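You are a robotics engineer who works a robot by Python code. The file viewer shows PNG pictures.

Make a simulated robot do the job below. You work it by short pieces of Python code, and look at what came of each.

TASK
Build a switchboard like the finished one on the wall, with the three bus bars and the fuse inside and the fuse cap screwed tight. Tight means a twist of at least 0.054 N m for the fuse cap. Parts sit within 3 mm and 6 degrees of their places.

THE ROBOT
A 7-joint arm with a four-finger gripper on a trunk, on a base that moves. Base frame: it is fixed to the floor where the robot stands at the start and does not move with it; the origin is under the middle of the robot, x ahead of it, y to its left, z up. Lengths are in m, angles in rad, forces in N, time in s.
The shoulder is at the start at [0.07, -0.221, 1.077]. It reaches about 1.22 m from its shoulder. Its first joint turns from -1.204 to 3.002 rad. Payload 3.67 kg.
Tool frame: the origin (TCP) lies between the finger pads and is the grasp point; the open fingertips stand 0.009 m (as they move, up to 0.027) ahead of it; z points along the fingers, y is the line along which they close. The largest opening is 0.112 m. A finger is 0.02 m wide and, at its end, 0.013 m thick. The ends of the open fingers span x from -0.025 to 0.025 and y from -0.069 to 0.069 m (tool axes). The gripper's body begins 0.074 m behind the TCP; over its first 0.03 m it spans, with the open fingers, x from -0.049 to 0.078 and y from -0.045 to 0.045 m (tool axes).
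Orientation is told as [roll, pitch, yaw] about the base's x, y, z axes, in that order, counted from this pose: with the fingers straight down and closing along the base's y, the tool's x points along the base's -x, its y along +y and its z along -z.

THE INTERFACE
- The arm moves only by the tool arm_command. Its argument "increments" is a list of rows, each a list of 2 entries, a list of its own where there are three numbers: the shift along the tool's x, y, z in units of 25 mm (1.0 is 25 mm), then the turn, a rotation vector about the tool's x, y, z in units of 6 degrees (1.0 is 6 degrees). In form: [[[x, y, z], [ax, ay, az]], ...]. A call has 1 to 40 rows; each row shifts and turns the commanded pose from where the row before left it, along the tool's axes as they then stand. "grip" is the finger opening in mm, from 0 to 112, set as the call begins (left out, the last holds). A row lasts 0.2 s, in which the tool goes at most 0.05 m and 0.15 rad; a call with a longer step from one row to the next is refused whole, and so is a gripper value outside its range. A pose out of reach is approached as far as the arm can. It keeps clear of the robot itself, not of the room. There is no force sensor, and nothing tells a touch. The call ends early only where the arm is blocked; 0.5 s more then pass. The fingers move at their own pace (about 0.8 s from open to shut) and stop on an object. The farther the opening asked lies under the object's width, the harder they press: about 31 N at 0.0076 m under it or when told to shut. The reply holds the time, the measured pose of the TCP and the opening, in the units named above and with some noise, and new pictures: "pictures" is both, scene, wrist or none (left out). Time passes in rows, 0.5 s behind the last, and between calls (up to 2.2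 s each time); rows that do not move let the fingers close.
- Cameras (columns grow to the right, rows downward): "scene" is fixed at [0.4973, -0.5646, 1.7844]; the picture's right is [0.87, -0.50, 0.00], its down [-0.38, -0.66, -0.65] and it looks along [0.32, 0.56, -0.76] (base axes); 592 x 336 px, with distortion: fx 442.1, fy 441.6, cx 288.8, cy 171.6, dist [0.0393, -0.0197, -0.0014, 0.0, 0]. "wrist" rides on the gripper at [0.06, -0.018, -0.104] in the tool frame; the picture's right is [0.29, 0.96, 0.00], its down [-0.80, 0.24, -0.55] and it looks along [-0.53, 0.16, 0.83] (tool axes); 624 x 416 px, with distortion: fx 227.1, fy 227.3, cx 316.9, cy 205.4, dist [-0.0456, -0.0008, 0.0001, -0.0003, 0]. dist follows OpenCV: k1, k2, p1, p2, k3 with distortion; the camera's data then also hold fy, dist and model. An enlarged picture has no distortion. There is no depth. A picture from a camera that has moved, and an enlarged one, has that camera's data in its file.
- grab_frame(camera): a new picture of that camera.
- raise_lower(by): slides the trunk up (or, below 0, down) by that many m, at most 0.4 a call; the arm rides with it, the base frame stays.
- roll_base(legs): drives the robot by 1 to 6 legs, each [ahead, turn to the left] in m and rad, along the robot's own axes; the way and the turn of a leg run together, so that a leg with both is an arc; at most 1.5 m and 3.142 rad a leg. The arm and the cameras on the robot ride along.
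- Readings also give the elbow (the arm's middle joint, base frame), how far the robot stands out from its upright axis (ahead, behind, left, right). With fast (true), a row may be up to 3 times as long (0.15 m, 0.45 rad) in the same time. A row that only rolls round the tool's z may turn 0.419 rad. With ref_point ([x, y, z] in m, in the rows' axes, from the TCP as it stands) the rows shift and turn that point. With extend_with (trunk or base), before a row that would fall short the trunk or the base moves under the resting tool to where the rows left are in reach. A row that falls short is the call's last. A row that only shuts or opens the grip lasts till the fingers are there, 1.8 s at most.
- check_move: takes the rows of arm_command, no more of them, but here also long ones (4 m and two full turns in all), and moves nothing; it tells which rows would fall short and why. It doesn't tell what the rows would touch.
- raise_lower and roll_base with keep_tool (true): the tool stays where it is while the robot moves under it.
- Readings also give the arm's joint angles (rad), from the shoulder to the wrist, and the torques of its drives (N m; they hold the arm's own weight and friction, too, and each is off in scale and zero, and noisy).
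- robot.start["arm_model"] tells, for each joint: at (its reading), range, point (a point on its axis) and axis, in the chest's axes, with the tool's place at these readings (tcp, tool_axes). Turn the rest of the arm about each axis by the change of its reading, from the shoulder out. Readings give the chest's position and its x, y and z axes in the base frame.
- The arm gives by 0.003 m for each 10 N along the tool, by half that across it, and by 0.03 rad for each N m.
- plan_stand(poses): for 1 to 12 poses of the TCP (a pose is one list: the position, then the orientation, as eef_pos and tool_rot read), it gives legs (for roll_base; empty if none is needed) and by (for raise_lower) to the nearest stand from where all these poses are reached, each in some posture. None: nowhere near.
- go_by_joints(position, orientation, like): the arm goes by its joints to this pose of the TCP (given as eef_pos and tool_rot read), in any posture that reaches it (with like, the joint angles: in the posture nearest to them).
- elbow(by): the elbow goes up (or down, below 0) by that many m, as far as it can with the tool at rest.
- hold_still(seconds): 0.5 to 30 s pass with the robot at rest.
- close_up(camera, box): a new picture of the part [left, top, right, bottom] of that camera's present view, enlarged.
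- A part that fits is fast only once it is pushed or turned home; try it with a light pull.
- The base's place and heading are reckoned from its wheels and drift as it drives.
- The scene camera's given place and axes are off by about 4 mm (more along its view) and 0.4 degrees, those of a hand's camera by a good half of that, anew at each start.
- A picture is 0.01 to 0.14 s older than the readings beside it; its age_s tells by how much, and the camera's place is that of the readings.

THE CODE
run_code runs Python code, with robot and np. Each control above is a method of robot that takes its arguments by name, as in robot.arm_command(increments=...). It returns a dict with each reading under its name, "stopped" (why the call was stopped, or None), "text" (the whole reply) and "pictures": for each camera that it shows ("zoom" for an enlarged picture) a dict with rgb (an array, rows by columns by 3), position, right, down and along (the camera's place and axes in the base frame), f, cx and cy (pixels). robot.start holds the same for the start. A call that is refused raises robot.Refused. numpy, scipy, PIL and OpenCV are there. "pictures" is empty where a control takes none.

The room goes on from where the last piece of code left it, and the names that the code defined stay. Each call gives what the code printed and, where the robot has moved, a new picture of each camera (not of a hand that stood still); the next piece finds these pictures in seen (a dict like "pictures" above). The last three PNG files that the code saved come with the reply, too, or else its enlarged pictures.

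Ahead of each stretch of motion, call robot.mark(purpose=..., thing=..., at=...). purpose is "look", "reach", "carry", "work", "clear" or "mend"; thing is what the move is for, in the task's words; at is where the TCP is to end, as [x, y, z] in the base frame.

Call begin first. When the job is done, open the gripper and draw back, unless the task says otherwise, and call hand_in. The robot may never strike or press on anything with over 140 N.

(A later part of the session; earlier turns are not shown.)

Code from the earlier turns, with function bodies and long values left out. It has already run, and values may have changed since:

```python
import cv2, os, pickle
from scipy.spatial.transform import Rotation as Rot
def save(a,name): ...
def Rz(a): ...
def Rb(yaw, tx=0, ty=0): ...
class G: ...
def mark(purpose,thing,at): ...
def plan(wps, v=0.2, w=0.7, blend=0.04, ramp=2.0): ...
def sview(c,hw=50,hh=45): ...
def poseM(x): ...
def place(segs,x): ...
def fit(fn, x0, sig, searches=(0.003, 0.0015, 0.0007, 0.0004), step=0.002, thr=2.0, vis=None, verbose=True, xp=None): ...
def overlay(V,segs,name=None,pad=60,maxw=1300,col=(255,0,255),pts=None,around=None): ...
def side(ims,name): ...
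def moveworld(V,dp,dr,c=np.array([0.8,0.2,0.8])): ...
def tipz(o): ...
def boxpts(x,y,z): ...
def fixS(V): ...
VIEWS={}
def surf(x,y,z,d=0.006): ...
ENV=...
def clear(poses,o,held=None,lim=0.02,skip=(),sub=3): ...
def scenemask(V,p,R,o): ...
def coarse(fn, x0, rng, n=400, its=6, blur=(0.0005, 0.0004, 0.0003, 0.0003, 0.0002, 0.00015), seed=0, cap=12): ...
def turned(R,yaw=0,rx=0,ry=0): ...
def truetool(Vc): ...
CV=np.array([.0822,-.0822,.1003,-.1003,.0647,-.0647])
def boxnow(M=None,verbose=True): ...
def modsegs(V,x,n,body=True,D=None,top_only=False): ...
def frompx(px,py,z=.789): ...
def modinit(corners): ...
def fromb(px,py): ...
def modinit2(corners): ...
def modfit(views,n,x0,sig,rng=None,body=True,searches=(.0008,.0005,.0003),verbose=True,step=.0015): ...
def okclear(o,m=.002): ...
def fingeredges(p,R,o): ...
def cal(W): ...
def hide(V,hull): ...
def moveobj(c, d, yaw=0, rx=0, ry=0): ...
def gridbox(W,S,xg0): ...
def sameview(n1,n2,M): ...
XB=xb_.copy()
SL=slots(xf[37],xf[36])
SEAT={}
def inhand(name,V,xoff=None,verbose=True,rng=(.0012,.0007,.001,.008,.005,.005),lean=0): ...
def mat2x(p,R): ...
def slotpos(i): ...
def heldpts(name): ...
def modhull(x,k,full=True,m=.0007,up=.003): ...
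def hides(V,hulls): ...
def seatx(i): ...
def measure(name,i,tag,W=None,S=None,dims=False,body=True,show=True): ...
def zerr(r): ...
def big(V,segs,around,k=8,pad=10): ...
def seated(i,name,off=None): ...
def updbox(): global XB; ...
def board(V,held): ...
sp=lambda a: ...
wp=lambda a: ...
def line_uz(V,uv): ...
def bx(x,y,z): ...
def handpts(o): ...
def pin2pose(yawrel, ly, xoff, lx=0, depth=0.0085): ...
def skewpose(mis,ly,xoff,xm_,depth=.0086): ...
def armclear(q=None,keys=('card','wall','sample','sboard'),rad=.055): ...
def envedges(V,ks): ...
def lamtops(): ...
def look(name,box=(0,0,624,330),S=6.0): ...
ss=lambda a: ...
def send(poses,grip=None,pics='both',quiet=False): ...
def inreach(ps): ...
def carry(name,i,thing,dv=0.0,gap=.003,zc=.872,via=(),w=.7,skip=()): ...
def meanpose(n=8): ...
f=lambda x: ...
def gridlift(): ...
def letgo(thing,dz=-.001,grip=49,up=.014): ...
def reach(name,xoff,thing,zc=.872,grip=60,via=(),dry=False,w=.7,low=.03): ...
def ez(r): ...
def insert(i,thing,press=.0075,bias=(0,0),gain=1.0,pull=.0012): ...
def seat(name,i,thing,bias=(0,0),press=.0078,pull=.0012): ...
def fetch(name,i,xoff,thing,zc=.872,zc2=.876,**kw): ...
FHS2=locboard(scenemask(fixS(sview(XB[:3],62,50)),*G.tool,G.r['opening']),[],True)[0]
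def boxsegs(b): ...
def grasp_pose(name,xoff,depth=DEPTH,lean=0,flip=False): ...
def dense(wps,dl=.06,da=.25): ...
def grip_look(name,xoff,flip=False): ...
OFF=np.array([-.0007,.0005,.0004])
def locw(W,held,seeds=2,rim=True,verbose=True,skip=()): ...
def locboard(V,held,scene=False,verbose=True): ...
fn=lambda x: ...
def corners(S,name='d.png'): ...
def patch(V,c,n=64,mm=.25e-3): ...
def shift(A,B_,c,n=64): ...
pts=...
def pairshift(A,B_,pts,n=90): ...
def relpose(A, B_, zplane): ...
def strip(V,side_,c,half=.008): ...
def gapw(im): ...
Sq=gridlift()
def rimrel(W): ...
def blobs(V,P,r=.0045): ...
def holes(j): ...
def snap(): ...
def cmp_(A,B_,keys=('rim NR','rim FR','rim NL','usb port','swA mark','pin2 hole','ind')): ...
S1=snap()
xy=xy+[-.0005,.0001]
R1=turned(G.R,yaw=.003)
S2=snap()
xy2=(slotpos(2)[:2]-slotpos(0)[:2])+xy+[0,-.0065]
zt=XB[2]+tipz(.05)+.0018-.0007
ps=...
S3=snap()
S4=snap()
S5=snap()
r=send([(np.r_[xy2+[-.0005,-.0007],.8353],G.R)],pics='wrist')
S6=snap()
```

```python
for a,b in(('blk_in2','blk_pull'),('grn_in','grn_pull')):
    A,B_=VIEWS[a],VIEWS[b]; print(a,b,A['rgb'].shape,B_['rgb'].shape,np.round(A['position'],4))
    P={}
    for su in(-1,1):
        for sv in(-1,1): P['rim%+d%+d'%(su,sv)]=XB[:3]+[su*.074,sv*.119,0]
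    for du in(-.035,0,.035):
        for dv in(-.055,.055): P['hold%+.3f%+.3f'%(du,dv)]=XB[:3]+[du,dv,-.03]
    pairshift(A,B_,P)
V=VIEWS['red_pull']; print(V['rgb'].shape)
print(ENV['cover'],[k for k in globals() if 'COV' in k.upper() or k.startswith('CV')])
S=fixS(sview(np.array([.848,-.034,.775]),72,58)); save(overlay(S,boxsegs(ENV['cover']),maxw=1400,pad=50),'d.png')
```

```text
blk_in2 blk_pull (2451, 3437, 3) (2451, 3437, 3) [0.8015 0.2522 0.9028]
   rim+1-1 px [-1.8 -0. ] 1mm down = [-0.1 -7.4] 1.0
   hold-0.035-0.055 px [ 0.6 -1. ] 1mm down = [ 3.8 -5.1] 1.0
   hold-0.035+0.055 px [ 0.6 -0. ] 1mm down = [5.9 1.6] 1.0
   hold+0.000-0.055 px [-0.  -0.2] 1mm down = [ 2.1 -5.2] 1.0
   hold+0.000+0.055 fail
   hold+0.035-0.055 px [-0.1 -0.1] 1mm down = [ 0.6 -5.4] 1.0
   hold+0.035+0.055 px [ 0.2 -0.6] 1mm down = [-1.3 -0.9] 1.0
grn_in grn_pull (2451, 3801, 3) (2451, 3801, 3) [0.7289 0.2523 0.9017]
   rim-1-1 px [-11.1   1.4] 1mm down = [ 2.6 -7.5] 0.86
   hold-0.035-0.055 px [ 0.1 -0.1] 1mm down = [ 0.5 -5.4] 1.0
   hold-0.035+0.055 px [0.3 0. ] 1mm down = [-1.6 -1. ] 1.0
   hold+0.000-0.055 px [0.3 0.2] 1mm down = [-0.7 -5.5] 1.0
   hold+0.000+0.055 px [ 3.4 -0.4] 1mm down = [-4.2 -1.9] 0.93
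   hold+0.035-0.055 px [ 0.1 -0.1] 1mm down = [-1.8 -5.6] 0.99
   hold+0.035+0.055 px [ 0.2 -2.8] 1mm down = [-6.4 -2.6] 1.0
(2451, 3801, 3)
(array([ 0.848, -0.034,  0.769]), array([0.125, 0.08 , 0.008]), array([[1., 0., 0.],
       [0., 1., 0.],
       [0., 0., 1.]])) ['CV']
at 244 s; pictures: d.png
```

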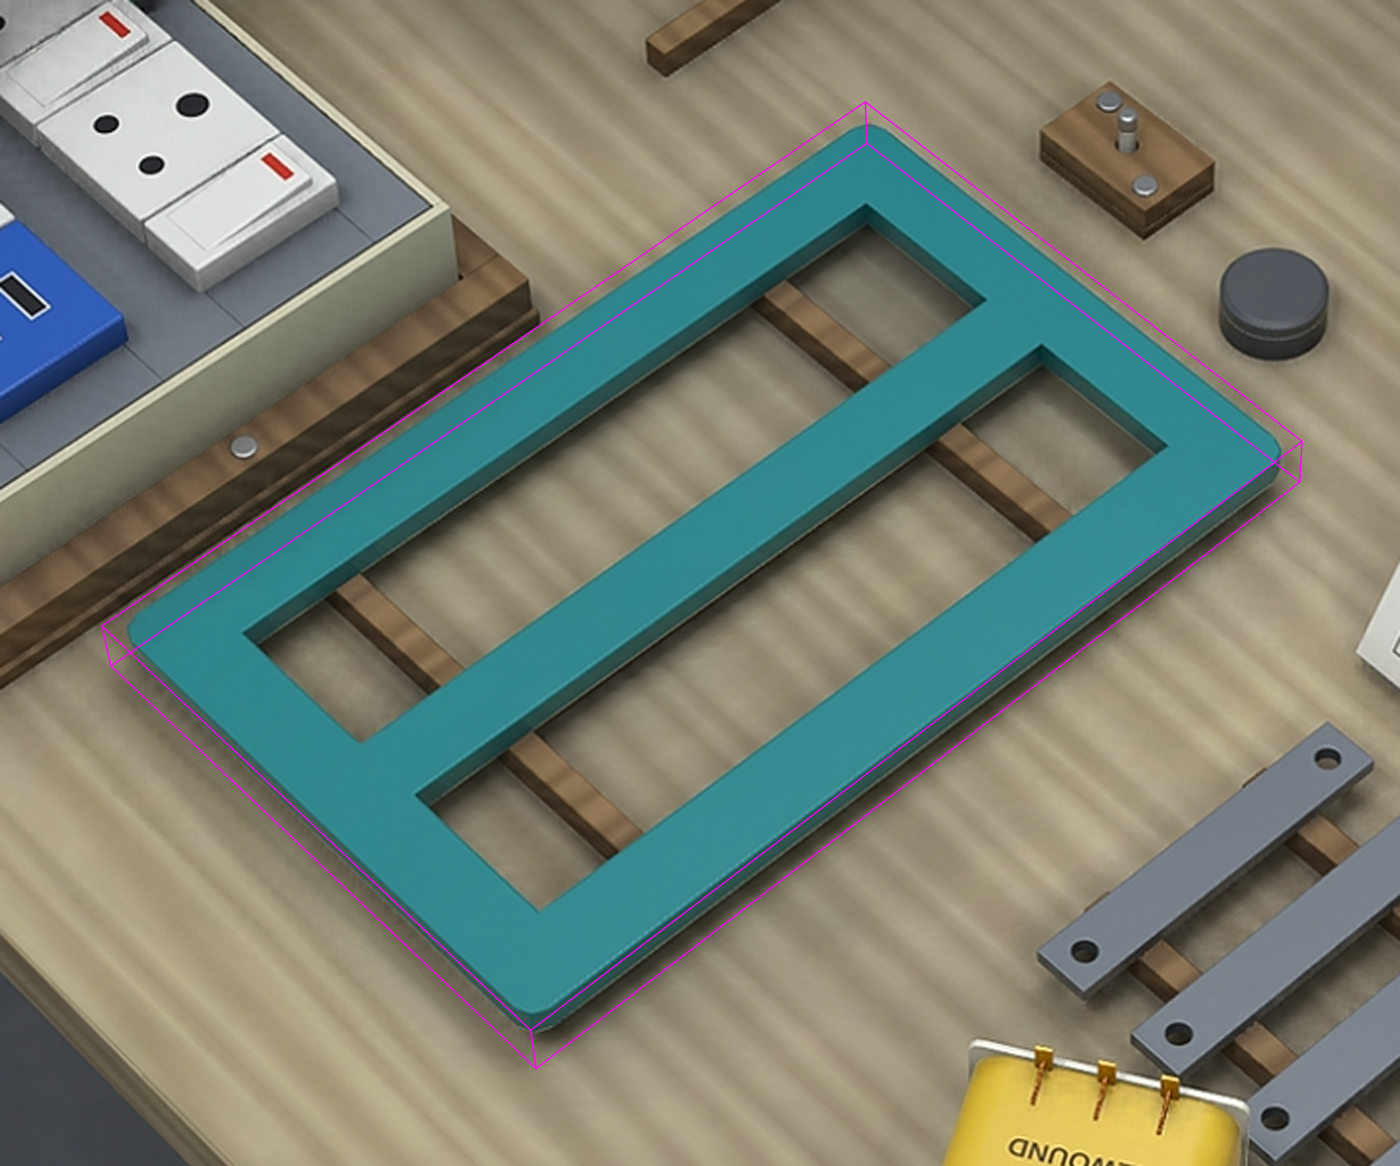

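```python
print(CV if np.size(CV)<30 else np.shape(CV))
def covsegs(V,x,D,bottom=True):
    # cover frame: x across (short), y along (long), z up, origin on the top face
    a,b,wl,wi,wo,t=D; p,R=poseM(x); e=R.T@(V['position']-p); s=[]; c=.009
    s+=[[(sx*a,-b+c,0),(sx*a,b-c,0)] for sx in(-1,1)]+[[(-a+c,sy*b,0),(a-c,sy*b,0)] for sy in(-1,1)]
    for sx in(-1,1):
        s+=[[(sx*w,-wl+.001,0),(sx*w,wl-.001,0)] for w in(wi,wo)]+[[(sx*(wi+.001),sy*wl,0),(sx*(wo-.001),sy*wl,0)] for sy in(-1,1)]
    if bottom:
        for sx in(-1,1):
            if sx*e[0]>a+.02: s.append([(sx*a,-b+c,-t),(sx*a,b-c,-t)])
            if sx*e[1]>b+.02: s.append([(-a+c,sx*b,-t),(a-c,sx*b,-t)])
            if sx*e[0]>wi+.02: s.append([(sx*wi,-wl+.012,-t),(sx*wi,wl-.012,-t)])
            if sx*e[0]<wo-.02: s.append([(sx*wo,-wl+.012,-t),(sx*wo,wl-.012,-t)])
            for s2 in(-1,1):
                if s2*e[1]<wl-.02: s.append([(sx*(wi+.008),s2*wl,-t),(sx*(wo-.008),s2*wl,-t)])
    return np.array(s,float)
CD=np.array([.079,.125,.102,.010,.056,.0075]); xc=np.array([.848,-.034,.7765,-np.pi/2,0,0]); Scov=S
def fn(x): return [(S,place(covsegs(S,x[:6],x[6:]),x[:6]))]
x=coarse(fn,np.r_[xc,CD],[.002,.002,0,.01,0,0]+[.001]*5+[0])
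x=fit(fn,x,[.002,.002,0,.01,0,0]+[.002]*6,searches=(.001,.0007,.0005),step=.003); print(np.round(x*1000,2)); xc,CD=x[:6],x[6:]
save(overlay(*fn(x)[0],maxw=1400,pad=20),'d.png')
```

```text
[ 0.0822 -0.0822  0.1003 -0.1003  0.0647 -0.0647]
  n [820] med px [0.11]
[  847.55   -35.24   776.5  -1578.02     0.       0.      77.87   122.46   101.61    10.12    55.71     8.03]
at 244 s; pictures: d.png
```

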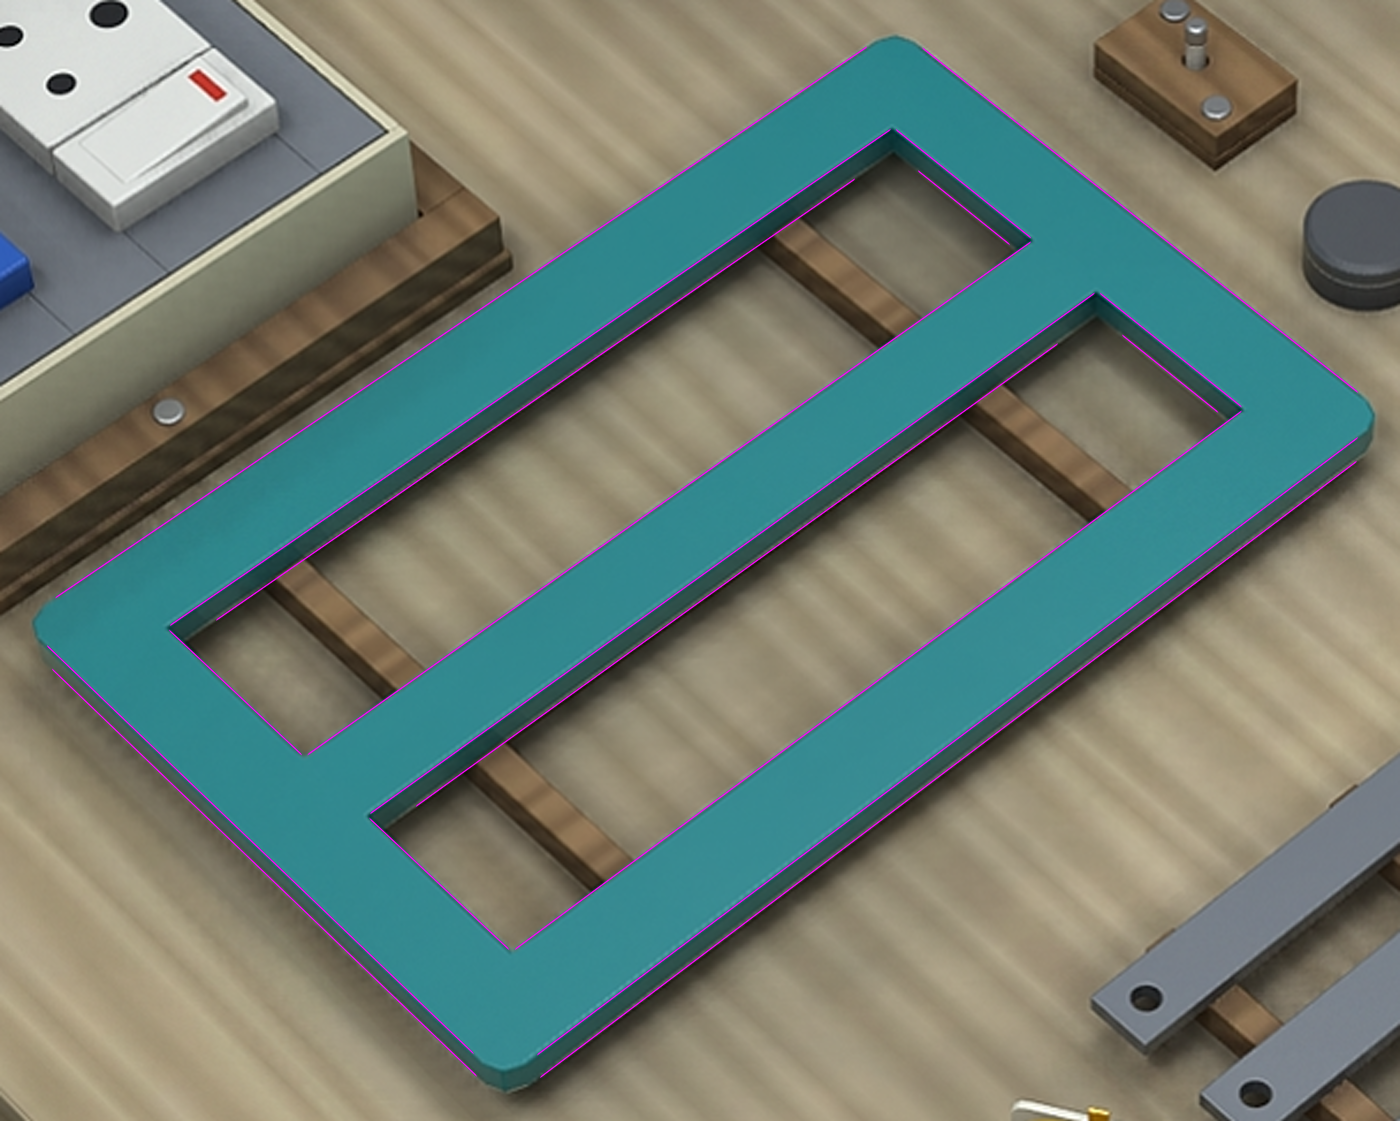

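```python
letgo('grid',dz=0)
pc,Rc=poseM(xc); Rg=Rb(np.degrees(xc[3])+90); Tc=pc+[0,0,-.004+tipz(.02)+.0018]-Rg@[-.036,0,0]; print(Tc)
ENV.pop('cover')
ps=plan([(np.r_[G.p[:2],.866],G.R,.15),(np.r_[Tc[:2],.858],Rg),(Tc+[0,0,.016],Rg,.13),(Tc-OFF,Rg,.055)],blend=[.02,.03,0,0])
o=clear(ps,.034,lim=.015); okclear(o,.003); inreach(ps)
mark('reach','cover',Tc); r=send(ps,grip=34)
def covfit(views,x0,sig,rng=None,bottom=True,dims=0,searches=(.0008,.0005,.0003)):
    def fn(x): return [(V,place(covsegs(V,x0,CD+x[6:],bottom),x[:6])) for V in views]
    x=np.r_[x0,np.zeros(6)]; xp=x.copy()
    if rng is not None: x=coarse(fn,x,list(rng)+[0]*6)
    x=fit(fn,x,list(sig)+[dims]*6,searches=searches,step=.002,xp=xp); return x,fn(x)
W=look('cover_h0',(60,0,600,300)); p,R=truetool(W)
x,o=covfit([W],xc,[.002,.002,.002,.006,.004,.004],rng=(.0015,.0015,.0012,.004,.002,.002),dims=.0003); pm,Rm=poseM(x[:6])
print(np.round(x*1000,2)); print('tool-cmd',(p-G.p)*1000,'cover in hand',R.T@(pm-p)*1000,np.degrees(Rot.from_matrix(Rb(90)@R.T@Rm).as_rotvec()))
save(overlay(*o[0],maxw=1500,pad=20),'d.png')
```

```text
[ 0.8116 -0.035   0.801 ]
clearance {'hand:seat3': (9.9, 0), 'hand:seat2': (9.6, 0), 'hand:seat1': (9.6, 0), 'hand:table': (11.8, 16)} of 17
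t 249.4 stop None p [811.8 -35.8 800.2] err [-0.4 -0.3 -0.4] rot err [ 0.11 -0.17 -0.11] open 34.3
  q [ 2.56  0.19 -0.33  2.33  0.13 -0.2   0.07] tau [ 35.87 -11.57  -0.53  -5.27   0.1    0.15  -0.09] chest z 1.0774
  by cam: err [-0.6  -0.22  0.49] rot [-0.01 -0.19  0.01]
  n [443] med px [0.09]
[  847.51   -35.4    776.76 -1577.55    -0.69     0.87    -0.07     0.19    -0.19    -0.03     0.05    -0.05]
tool-cmd [-1.3982 -0.8247  0.4925] cover in hand [-36.5658   1.1711  24.4637] [-0.2339  0.0581  0.0212]
at 249 s; pictures: scene, wrist, d.png
```

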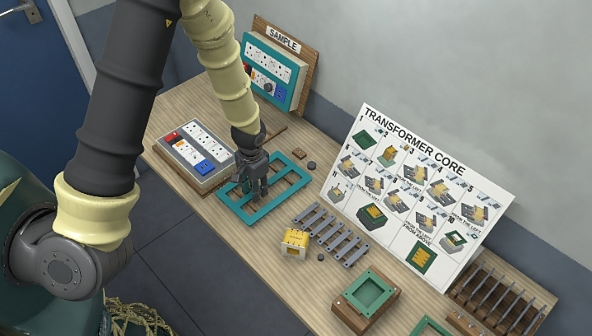

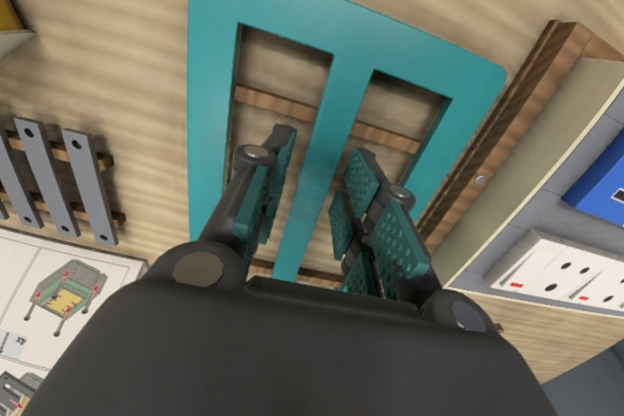

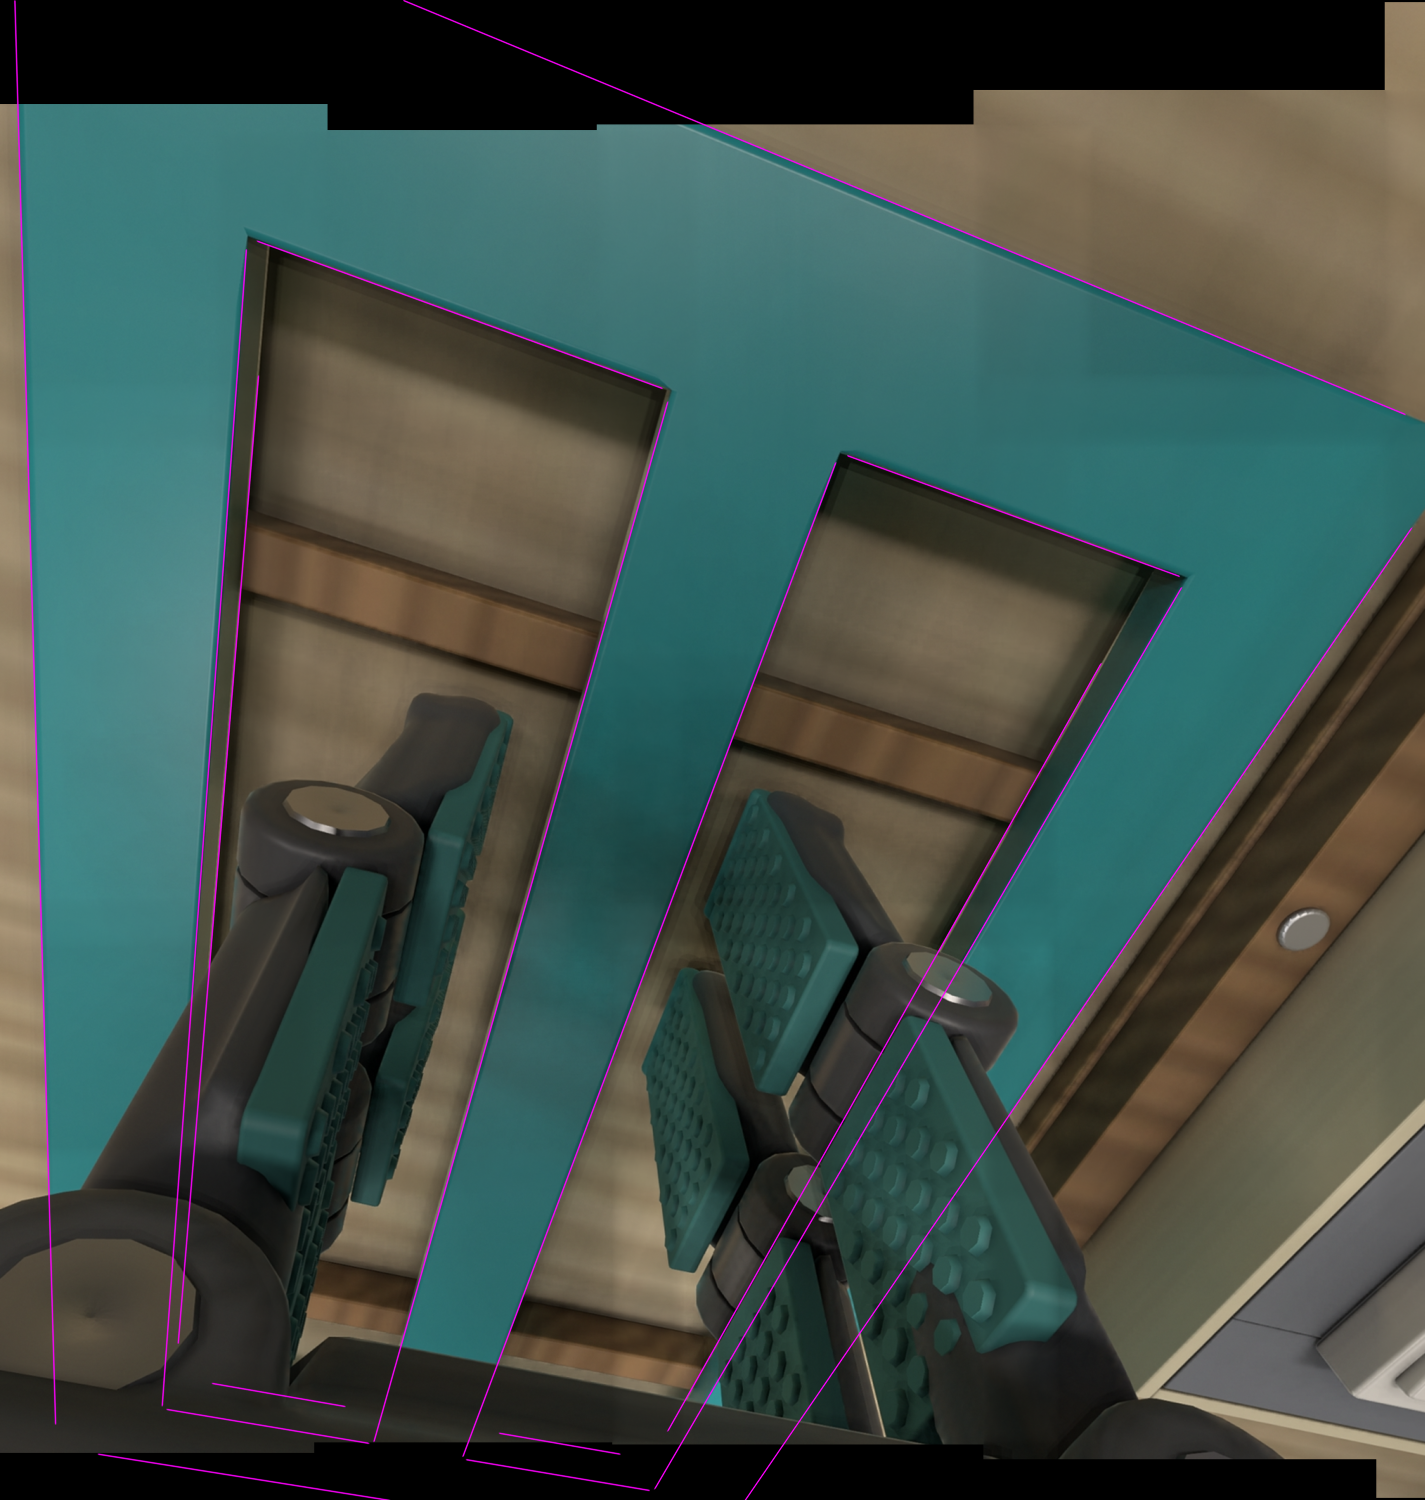

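```python
r=send([(G.p+R@[0,.0011,.0003],G.R)]*2,grip=0,pics='wrist'); assert .017<r['opening']<.023
W=look('cover_g',(60,0,600,300)); p,R=truetool(W)
x,o=covfit([W],x[:6],[.002,.002,.002,.006,.004,.004],rng=(.0008,.0008,.0008,.003,.002,.002)); pm,Rm=poseM(x[:6])
G.hp,G.hR=R.T@(pm-p),R.T@Rm; print('cover in hand',G.hp*1000,np.degrees(Rot.from_matrix(Rb(90)@G.hR).as_rotvec()))
updbox()
a,b,wl,wi,wo,t=CD
COVP=np.r_[surf((-wi,wi),(-b,b),(-t,0),.006),surf((wo,a),(-b,b),(-t,0),.006),surf((-a,-wo),(-b,b),(-t,0),.006),surf((-a,a),(wl,b),(-t,0),.006),surf((-a,a),(-b,-wl),(-t,0),.006)]
Rn=Rz(XB[3])@G.hR.T; Hc=XB[:3]+[0,0,.0096+.0035+t]-Rn@G.hp-np.array([-.001,.0003,.0006]); print(Hc,np.degrees(Rot.from_matrix(Rn@Rb(90).T).as_rotvec()))
mid=(G.p+Hc)/2
ps=plan([(np.r_[G.p[:2],.872],G.R,.12),(np.r_[mid[:2],.876],Rb(50),.16),(np.r_[Hc[:2],.874],Rn,.16),(Hc,Rn,.05)],blend=[.025,.05,.008,0],w=.6)
o=clear(ps,.02,COVP@G.hR.T+G.hp,lim=.02); inreach(ps); save(overlay(W,place(covsegs(W,x[:6],CD),x[:6]),maxw=900,pad=20),'d.png')
```

```text
t 250.1 stop None p [811.1 -34.5 800.3] err [-1.2 -0.1 -0. ] rot err [ 0.11 -0.17 -0.11] open 20.4
  q [ 2.56  0.18 -0.32  2.33  0.13 -0.2   0.07] tau [ 36.61 -11.36  -0.97  -5.04   0.16   0.02  -0.02] chest z 1.0773
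  by cam: err [-0.71  0.5   0.6 ] rot [-0.09 -0.13 -0.08]
  n [400] med px [0.51]
cover in hand [-36.2669   0.0249  24.4502] [-0.3483  0.1747 -0.0067]
scene cam shift [0. 0. 0.] [0. 0. 0.] n [0, 0] med []
box now [782.79 193.58 804.37  -7.16]
[0.7835 0.1569 0.8491] [ 0.3477 -0.176  -0.4035]
clearance {'hand:table': (14.4, 0), 'held:table': (9.4, 0), 'held:shaft': (17.3, 14), 'hand:shaft': (7.2, 20), 'held:seat5': (2.9, 20), 'held:seat4': (3.0, 20), 'held:seat3': (3.0, 20), 'held:seat2': (3.0, 20), 'held:seat9': (3.0, 20), 'held:seat10': (3.0, 20), 'held:seat11': (2.9, 20), 'held:seat12': (2.9, 20), 'held:seat8': (2.9, 20), 'held:seat1': (2.9, 20), 'held:seat7': (2.9, 20), 'held:seat6': (2.9, 20), 'held:seat0': (2.9, 20), 'hand:seat4': (6.5, 20), 'hand:seat3': (6.7, 20), 'hand:seat2': (6.9, 20), 'hand:seat10': (6.7, 20), 'hand:seat11': (6.5, 20), 'hand:seat12': (6.4, 20), 'held:collar': (16.7, 20), 'held:box': (12.5, 20), 'hand:box': (16.0, 20), 'hand:seat5': (19.5, 20)} of 21
at 250 s; pictures: scene, wrist, d.png
```

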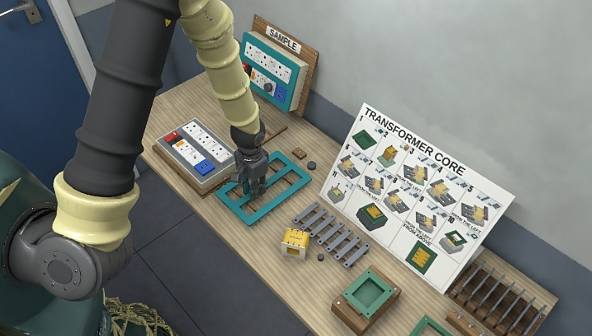

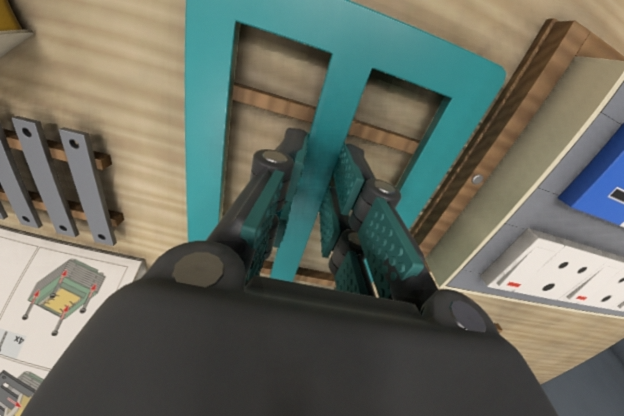

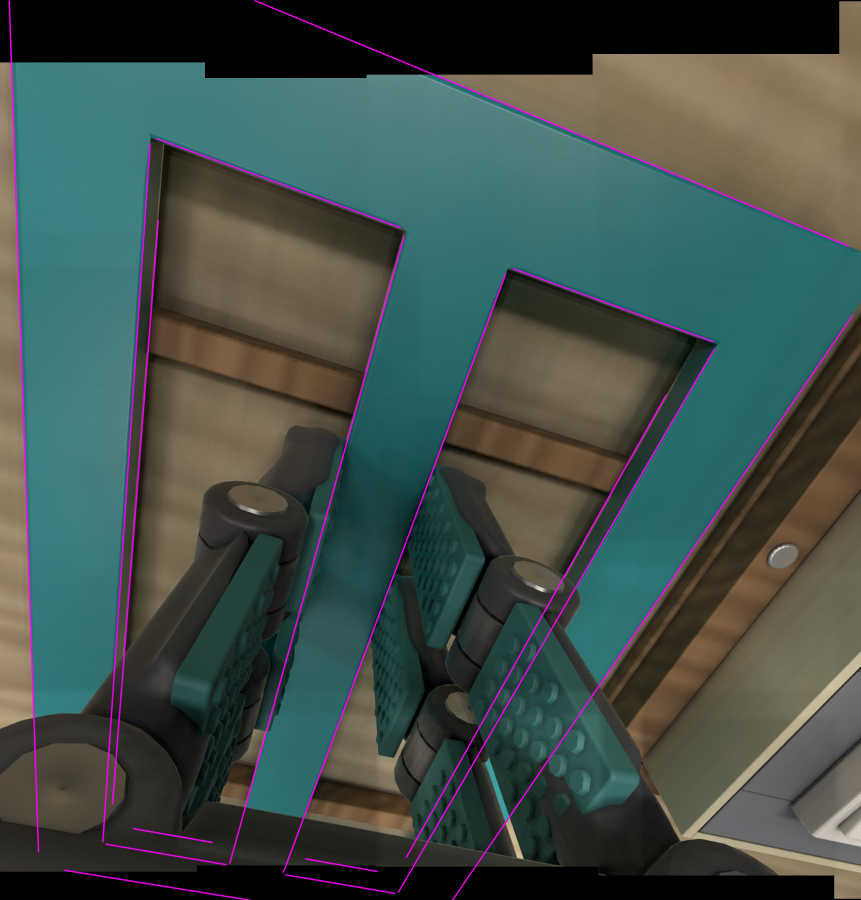

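```python
S=snap(); print(S['rgb'].shape,S['mask'].mean(),S['position'],S['f'],S['cx'],S['cy'])
B=board(S,[]); print([m.mean() for m,_ in B],[M.shape for _,M in B])
save(overlay(S,np.r_[B[0][1],B[1][1]],maxw=1100,pad=20),'d.png')
```

```text
(602, 751, 3) 1.0 [ 1.197  -0.7016  2.5609] 2652.6000000000004 924.0 442.0
[np.float64(1.0), np.float64(1.0)] [(56, 2, 3), (30, 2, 3)]
at 250 s; pictures: d.png
```

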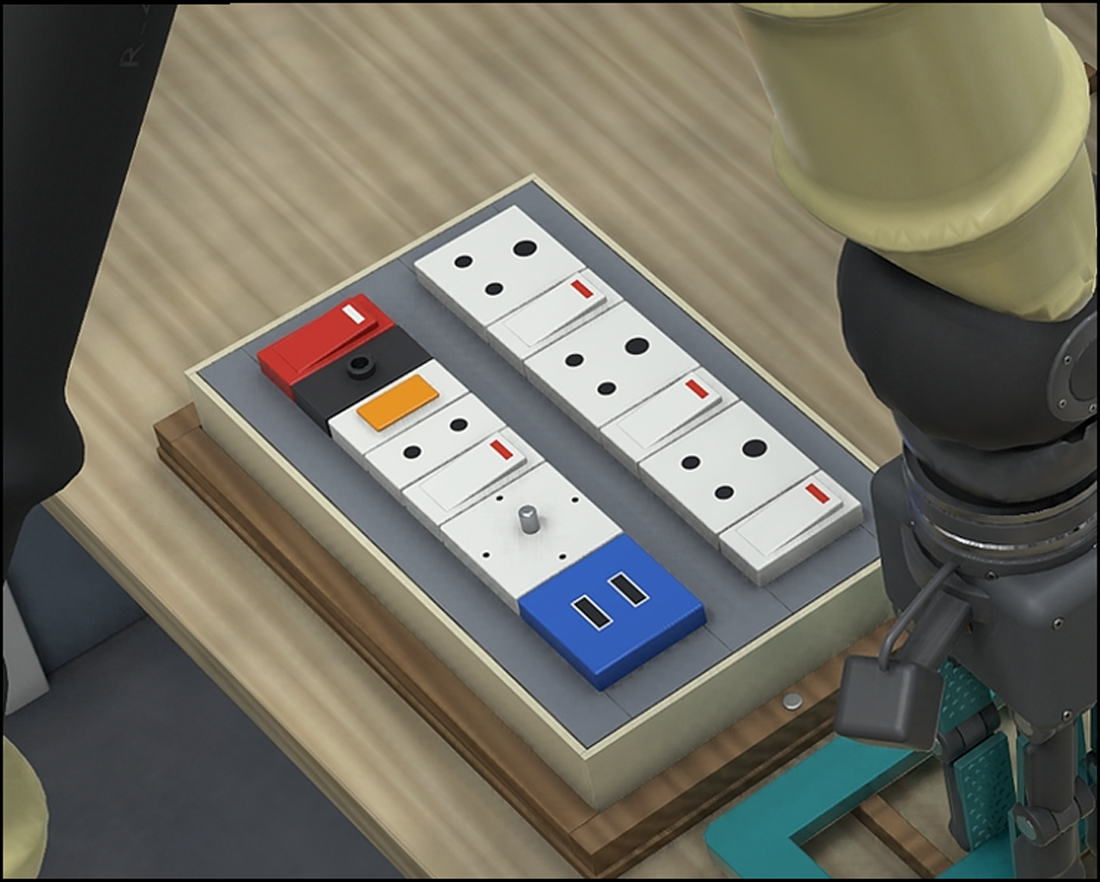

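```python
XCOV=xc.copy(); SCAM={k:np.array(Scov[k]) for k in('position','right','down','along')}
_r=sview(XB[:3],10,10); print(_r['position'],SCAM['position'],np.degrees(np.arccos(min(1,_r['along']@SCAM['along']))))
def fixS(V): return dict(V,**SCAM)
import types,dis
used=set()
def gl(code):
    for i in dis.get_instructions(code):
        if i.opname=='LOAD_GLOBAL': used.add(i.argval)
    for c in code.co_consts:
        if isinstance(c,types.CodeType): gl(c)
for n_,f_ in list(globals().items()):
    if isinstance(f_,types.FunctionType) and f_.__code__.co_filename.startswith('code') and n_ not in('fn','f','per'): gl(f_.__code__)
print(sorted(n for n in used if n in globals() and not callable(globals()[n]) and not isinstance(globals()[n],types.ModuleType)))
SPRE=updbox(); updbox(); Sc,_=locboard(snap(),[],True)
```

```text
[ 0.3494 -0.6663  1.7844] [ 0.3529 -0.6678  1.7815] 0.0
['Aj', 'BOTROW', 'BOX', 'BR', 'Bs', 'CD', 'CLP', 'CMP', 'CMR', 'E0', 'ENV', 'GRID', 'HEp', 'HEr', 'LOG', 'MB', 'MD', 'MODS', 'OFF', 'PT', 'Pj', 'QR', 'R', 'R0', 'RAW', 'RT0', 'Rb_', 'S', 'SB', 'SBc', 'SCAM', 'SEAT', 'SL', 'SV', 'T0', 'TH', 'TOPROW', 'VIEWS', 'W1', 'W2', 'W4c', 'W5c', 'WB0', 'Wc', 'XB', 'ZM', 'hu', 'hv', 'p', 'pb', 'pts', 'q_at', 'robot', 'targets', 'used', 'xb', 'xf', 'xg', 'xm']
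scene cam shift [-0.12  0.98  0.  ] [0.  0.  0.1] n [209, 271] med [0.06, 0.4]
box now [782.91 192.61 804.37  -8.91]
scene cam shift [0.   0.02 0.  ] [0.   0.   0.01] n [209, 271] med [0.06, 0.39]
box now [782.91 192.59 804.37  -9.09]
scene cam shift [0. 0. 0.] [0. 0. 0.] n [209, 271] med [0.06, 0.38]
at 250 s; pictures: 3015_zoom.png, 3016_zoom.png, 3017_zoom.png
```

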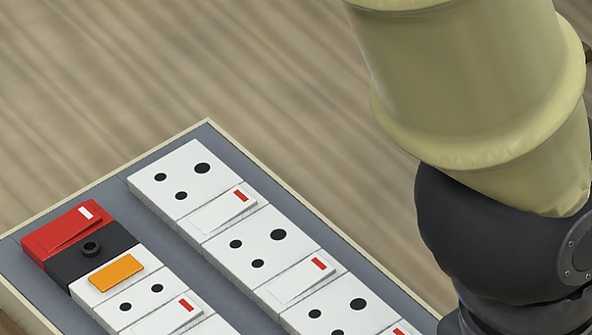

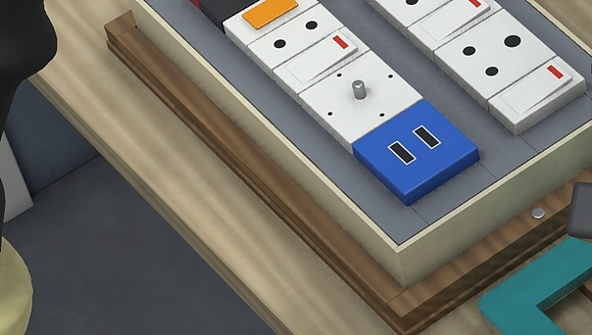

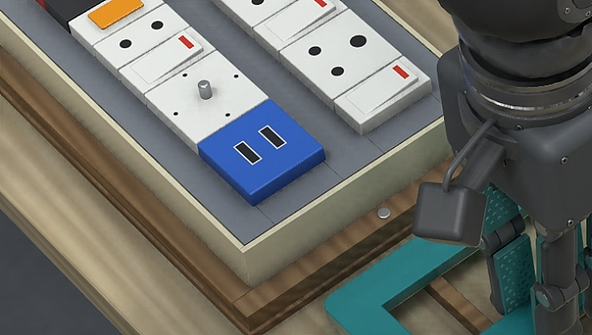

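```python
Rn=Rz(XB[3])@G.hR.T; Hc=XB[:3]+[0,0,.0096+.0038+CD[5]]-Rn@G.hp-np.array([-.001,.0003,.0004]); mid=(G.p+Hc)/2
ps=plan([(np.r_[G.p[:2],.872],G.R,.12),(np.r_[mid[:2],.876],Rb(50),.16),(np.r_[Hc[:2],.874],Rn,.16),(Hc,Rn,.05)],blend=[.025,.05,.008,0],w=.6); inreach(ps)
mark('carry','cover',Hc); r=send(ps)
def covhulls(x,m=.0008):
    a,b,wl,wi,wo,t=CD
    return [place(boxpts((x0_-m,x1_+m),(y0_-m,y1_+m),(m,-t-m))[None],x)[0] for x0_,x1_,y0_,y1_ in((-wi,wi,-b,b),(wo,a,-b,b),(-a,-wo,-b,b),(-a,a,wl,b),(-a,a,-b,-wl))]
def covmeasure(tag):
    W=look(tag,(60,0,600,300)); p,R=truetool(W); x0=mat2x(p+R@G.hp,R@G.hR)
    xw,o=covfit([W],x0,[.002,.002,.002,.006,.01,.01],rng=(.0005,.0005,.0008,.002,.004,.004)); pm,Rm=poseM(xw[:6]); G.hp,G.hR=R.T@(pm-p),R.T@Rm
    print('in hand',G.hp*1000,np.degrees(Rot.from_matrix(Rb(90)@G.hR).as_rotvec()))
    Wc,B=locw(W,covhulls(xw[:6]),rim=False); p,R=truetool(Wc); x1=mat2x(p+R@G.hp,R@G.hR); Rx=poseM(XB)[1]
    print('tool-cmd',(p-G.p)*1000,'cover-box by hand cam',Rx.T@(x1[:3]-XB[:3])*1000,np.degrees([x1[3]-XB[3],x1[4],x1[5]]))
    S=scenemask(fixS(sview(XB[:3],66,54)),p,R,G.r['opening'])
    xs_,os_=covfit([S],x1,[.002,.002,.0003,.006,.001,.001],rng=(.001,.001,0,.003,0,0),searches=(.001,.0007,.0005))
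    print('by scene',Rx.T@(xs_[:3]-XB[:3])*1000,np.degrees([xs_[3]-XB[3],xs_[4],xs_[5]]))
    G.x=x1; G.xs=xs_[:6]; G.tool=(p,R); G.Wc=Wc; G.S=S
    side([overlay(Wc,np.r_[place(covsegs(Wc,x1,CD),x1),B[0][1]],maxw=1000,pad=10),overlay(*os_[0],maxw=1000,pad=20)],'d.png')
covmeasure('cover_h')
```

```text
t 254.6 stop None p [783.4 155.8 849.1] err [-0.1 -0.1 -0.5] rot err [ 0.05 -0.34 -0.23] open 20.4
  q [ 2.6   0.12  0.09  2.24 -0.42 -0.38 -0.59] tau [38.59 -4.23  1.85 -7.76  0.13  0.21 -0.05] chest z 1.0774
  by cam: err [-0.65 -0.73 -0.09] rot [-0.14 -0.44 -0.14]
  n [395] med px [0.44]
in hand [-36.234   -0.0529  24.3772] [-0.2421  0.3263 -0.0307]
locw [-0.29  1.1   0.9  -1.49 -1.29  2.2 ] 187 250 0.85
locw [-0.3   1.1   0.94 -1.32 -1.31  2.1 ] 181 246 0.83
tool-cmd [-1.7337 -0.2623  0.7939] cover-box by hand cam [-0.4242 -0.6935 21.7613] [-0.0342 -0.1113 -0.3665]
  n [801] med px [0.24]
by scene [-0.3349 -1.6542 21.8418] [-0.1446  0.047  -0.3064]
at 255 s; pictures: scene, wrist, d.png
```

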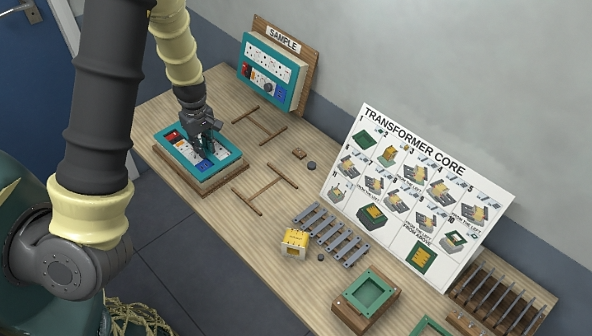

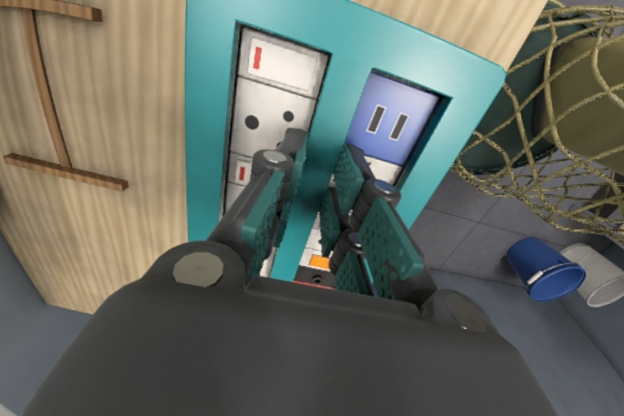

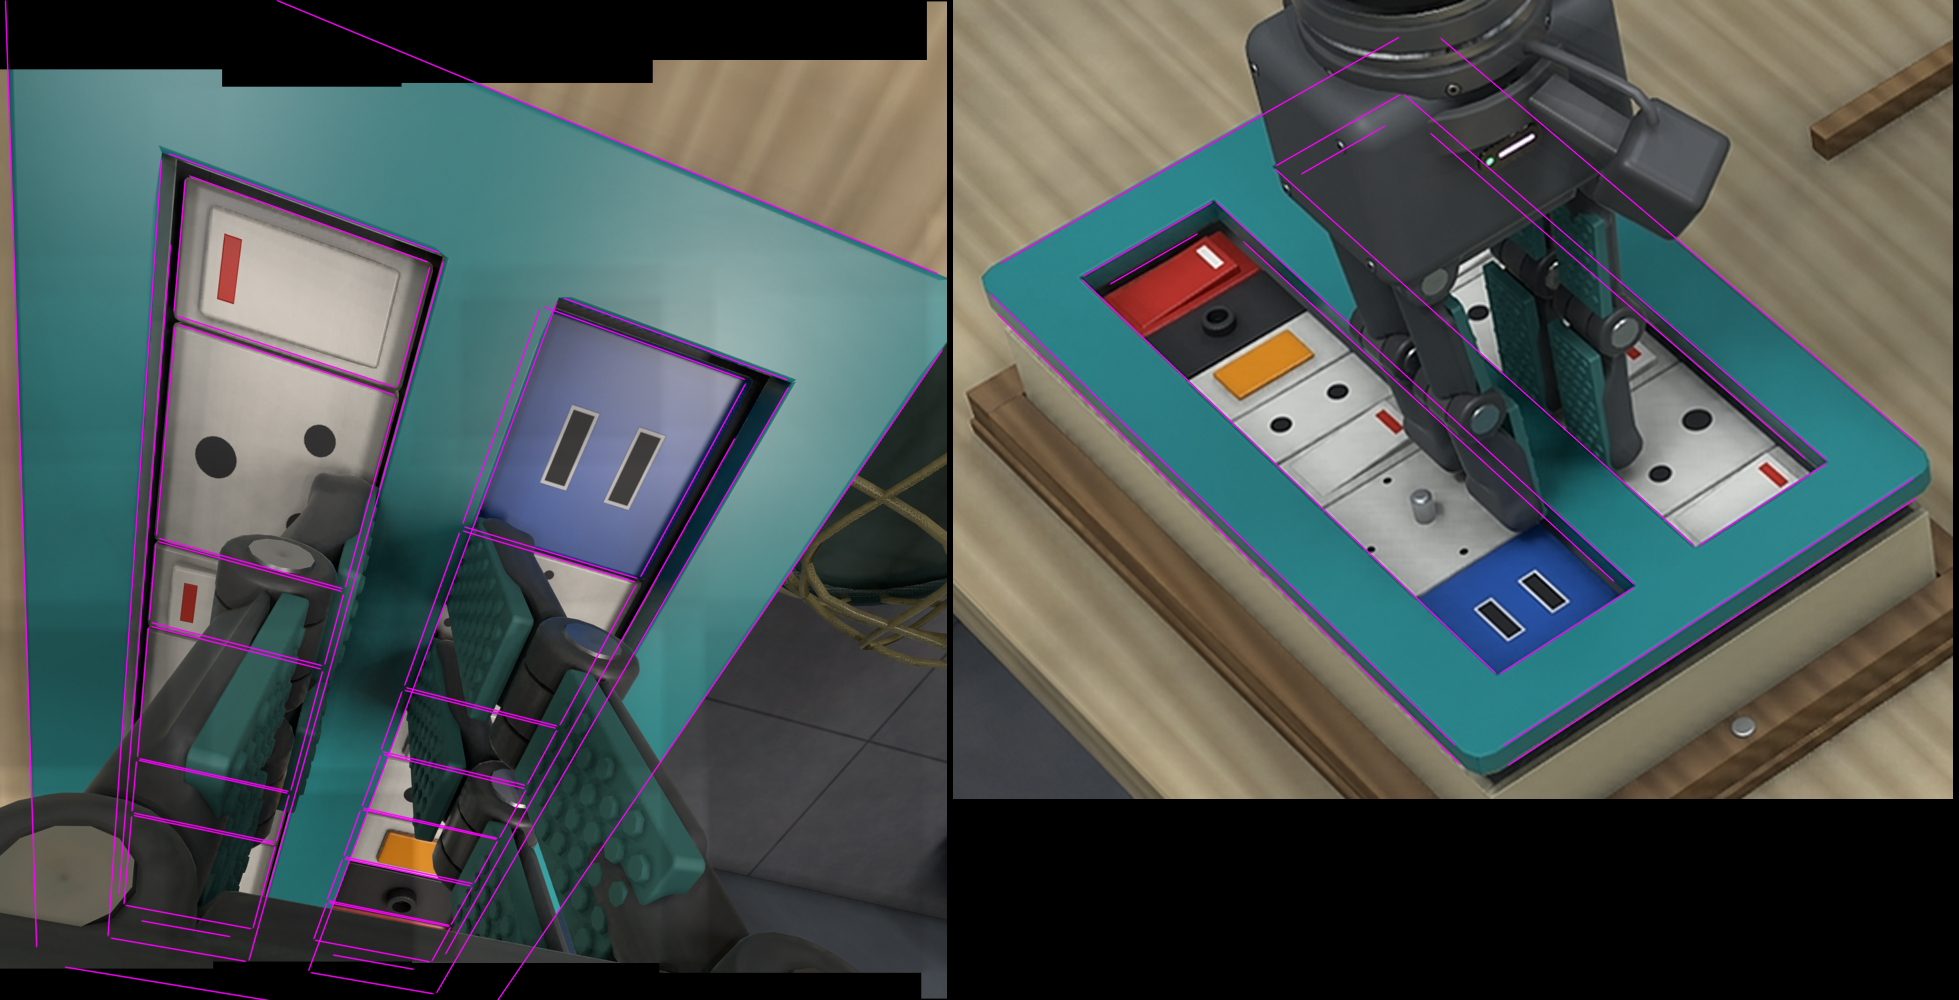

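```python
def covjoint():
    W=G.Wc; p,R=truetool(W); x0=mat2x(p+R@G.hp,R@G.hR); Wm=hides(W,covhulls(x0)); S=G.S
    sg=np.array([e for j in SEAT for e in place(np.array(modsegs(W,seatx(j),SL[j][2],False,top_only=True)),seatx(j))])
    cs=covsegs(S,x0,CD); cc_=W['position']+W['along']*.13
    def cam(x): return moveworld(Wm,x[:3],x[3:6],cc_)
    def pose(x): p,R=truetool(cam(x)); return mat2x(p+R@G.hp,R@G.hR)
    f=lambda x:[(cam(x),sg),(S,place(cs,pose(x)))]
    for z_ in(0,-.0008):
        x=fit(f,np.r_[0,0,z_,0,0,0],[.002]*3+[.004]*3,searches=(.0009,.0006,.0004),step=.0015,xp=np.zeros(6)); x1=pose(x); Rx=poseM(XB)[1]
        print(np.round(x*1000,2),'cover-box',Rx.T@(x1[:3]-XB[:3])*1000,np.degrees([x1[3]-XB[3],x1[4],x1[5]]),'tool-cmd',(truetool(cam(x))[0]-G.p)*1000)
    G.x=x1; G.tool=truetool(cam(x)); o=f(x)
    c_=slotpos(5); a_=np.array([c_+[.03,-.016,0],slotpos(12)+[-.03,-.027,0],slotpos(12)+[-.03,.03,0],c_+[.03,.05,0]])
    save(overlay(o[0][0],np.r_[sg,place(covsegs(W,x1,CD),x1)],around=a_,maxw=1600,pad=30),'d.png')
covjoint()
```

```text
n [284, 1075] med px [1.23, 0.16]
[ 0.42 -0.23 -0.85  7.28  2.37  0.19] cover-box [-0.0574 -0.7868 21.1143] [-0.0244  0.3046 -0.2264] tool-cmd [-1.3034 -0.535  -0.1164]
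  n [286, 1077] med px [1.25, 0.16]
[ 0.47 -0.38 -0.93  8.39  2.6   1.72] cover-box [-0.0467 -0.903  21.0579] [ 0.0628  0.3684 -0.2132] tool-cmd [-1.2328 -0.6789 -0.2134]
at 255 s; pictures: d.png
```

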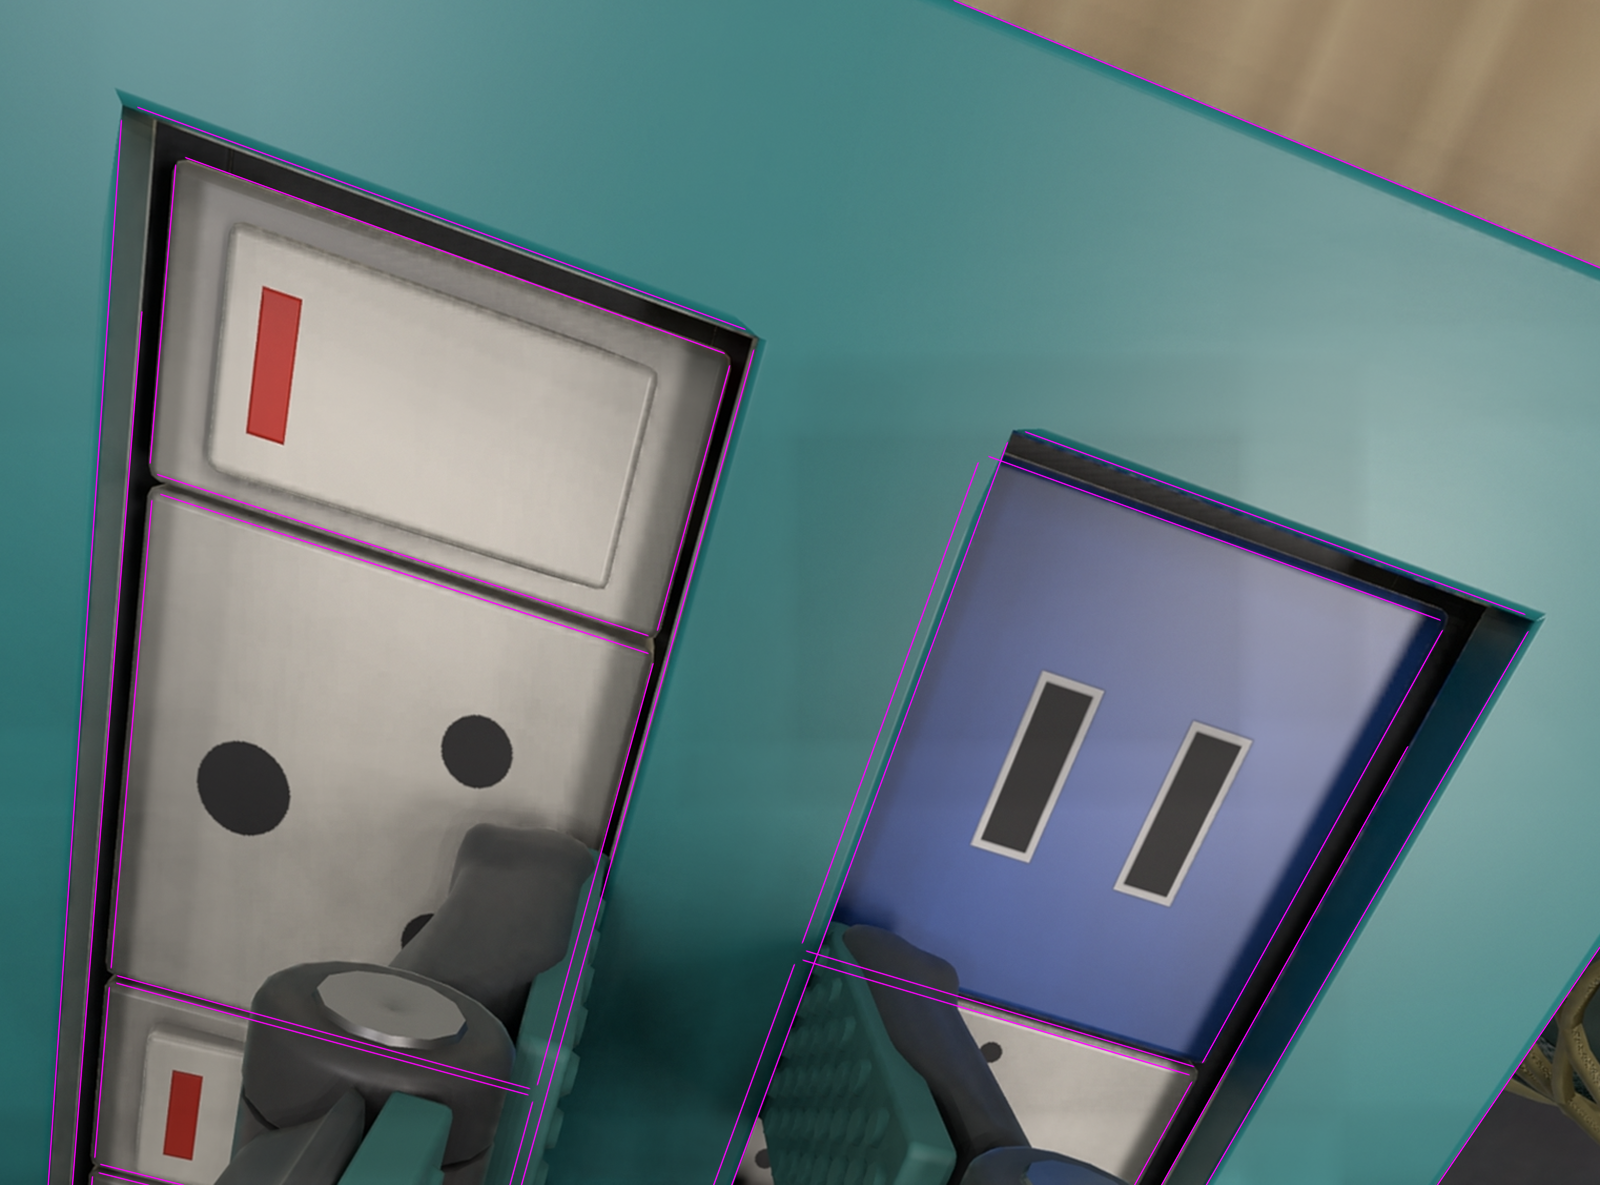

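```python
eh=ez(G.r); c_=G.x[:3].copy()
pn,Rn=moveobj(c_,[.0001,.00085,0],0,-.001,.004)
mark('carry','cover',pn-[0,0,.0058])
r=send([(pn-[0,0,z],Rn) for z in(.001,.0028,.0045,.0058)]); print('lag',(ez(r)-eh)*1000)
covmeasure('cover_low'); os.rename('d.png','c.png'); covjoint()
```

```text
t 255.6 stop None p [782.2 158.  845.4] err [-1.5  1.3  1.5] rot err [-0.75 -0.33  0.  ] open 20.4
  q [ 2.59  0.12  0.1   2.23 -0.42 -0.4  -0.59] tau [37.37 -2.81  2.14 -7.21  0.29  0.56 -0.01] chest z 1.0775
  by cam: err [0.38 0.7  1.54] rot [-0.79 -0.32 -0.  ]
lag 1.8497051820713928
  n [386] med px [0.52]
in hand [-36.3496  -0.0952  24.2766] [-0.1469  0.4896  0.006 ]
locw [-0.98  0.36  2.2  -3.29  1.37  0.18] 154 212 0.82
locw [-0.87  0.12  2.3  -0.82  1.65 -1.99] 168 231 0.91
tool-cmd [-1.3058  0.2078  3.839 ] cover-box by hand cam [ 0.079   0.4858 18.7128] [-0.1087 -0.6889  0.3153]
  n [803] med px [0.18]
by scene [-0.466  -0.6958 18.7018] [-0.0206 -0.6106  0.3145]
  n [234, 1037] med px [0.72, 0.42]
[-0.25  0.09 -0.75  0.54  3.02  0.57] cover-box [-0.2479  0.5855 17.9682] [-0.0748 -0.6597  0.489 ] tool-cmd [-1.5367  0.2968  3.0763]
  n [235, 1068] med px [0.79, 0.49]
[-0.23  0.06 -0.88  1.73  4.52  0.87] cover-box [-0.2679  0.5781 17.8598] [-0.0568 -0.5924  0.5753] tool-cmd [-1.5092  0.2602  2.9256]
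at 256 s; pictures: scene, wrist, c.png, d.png
```

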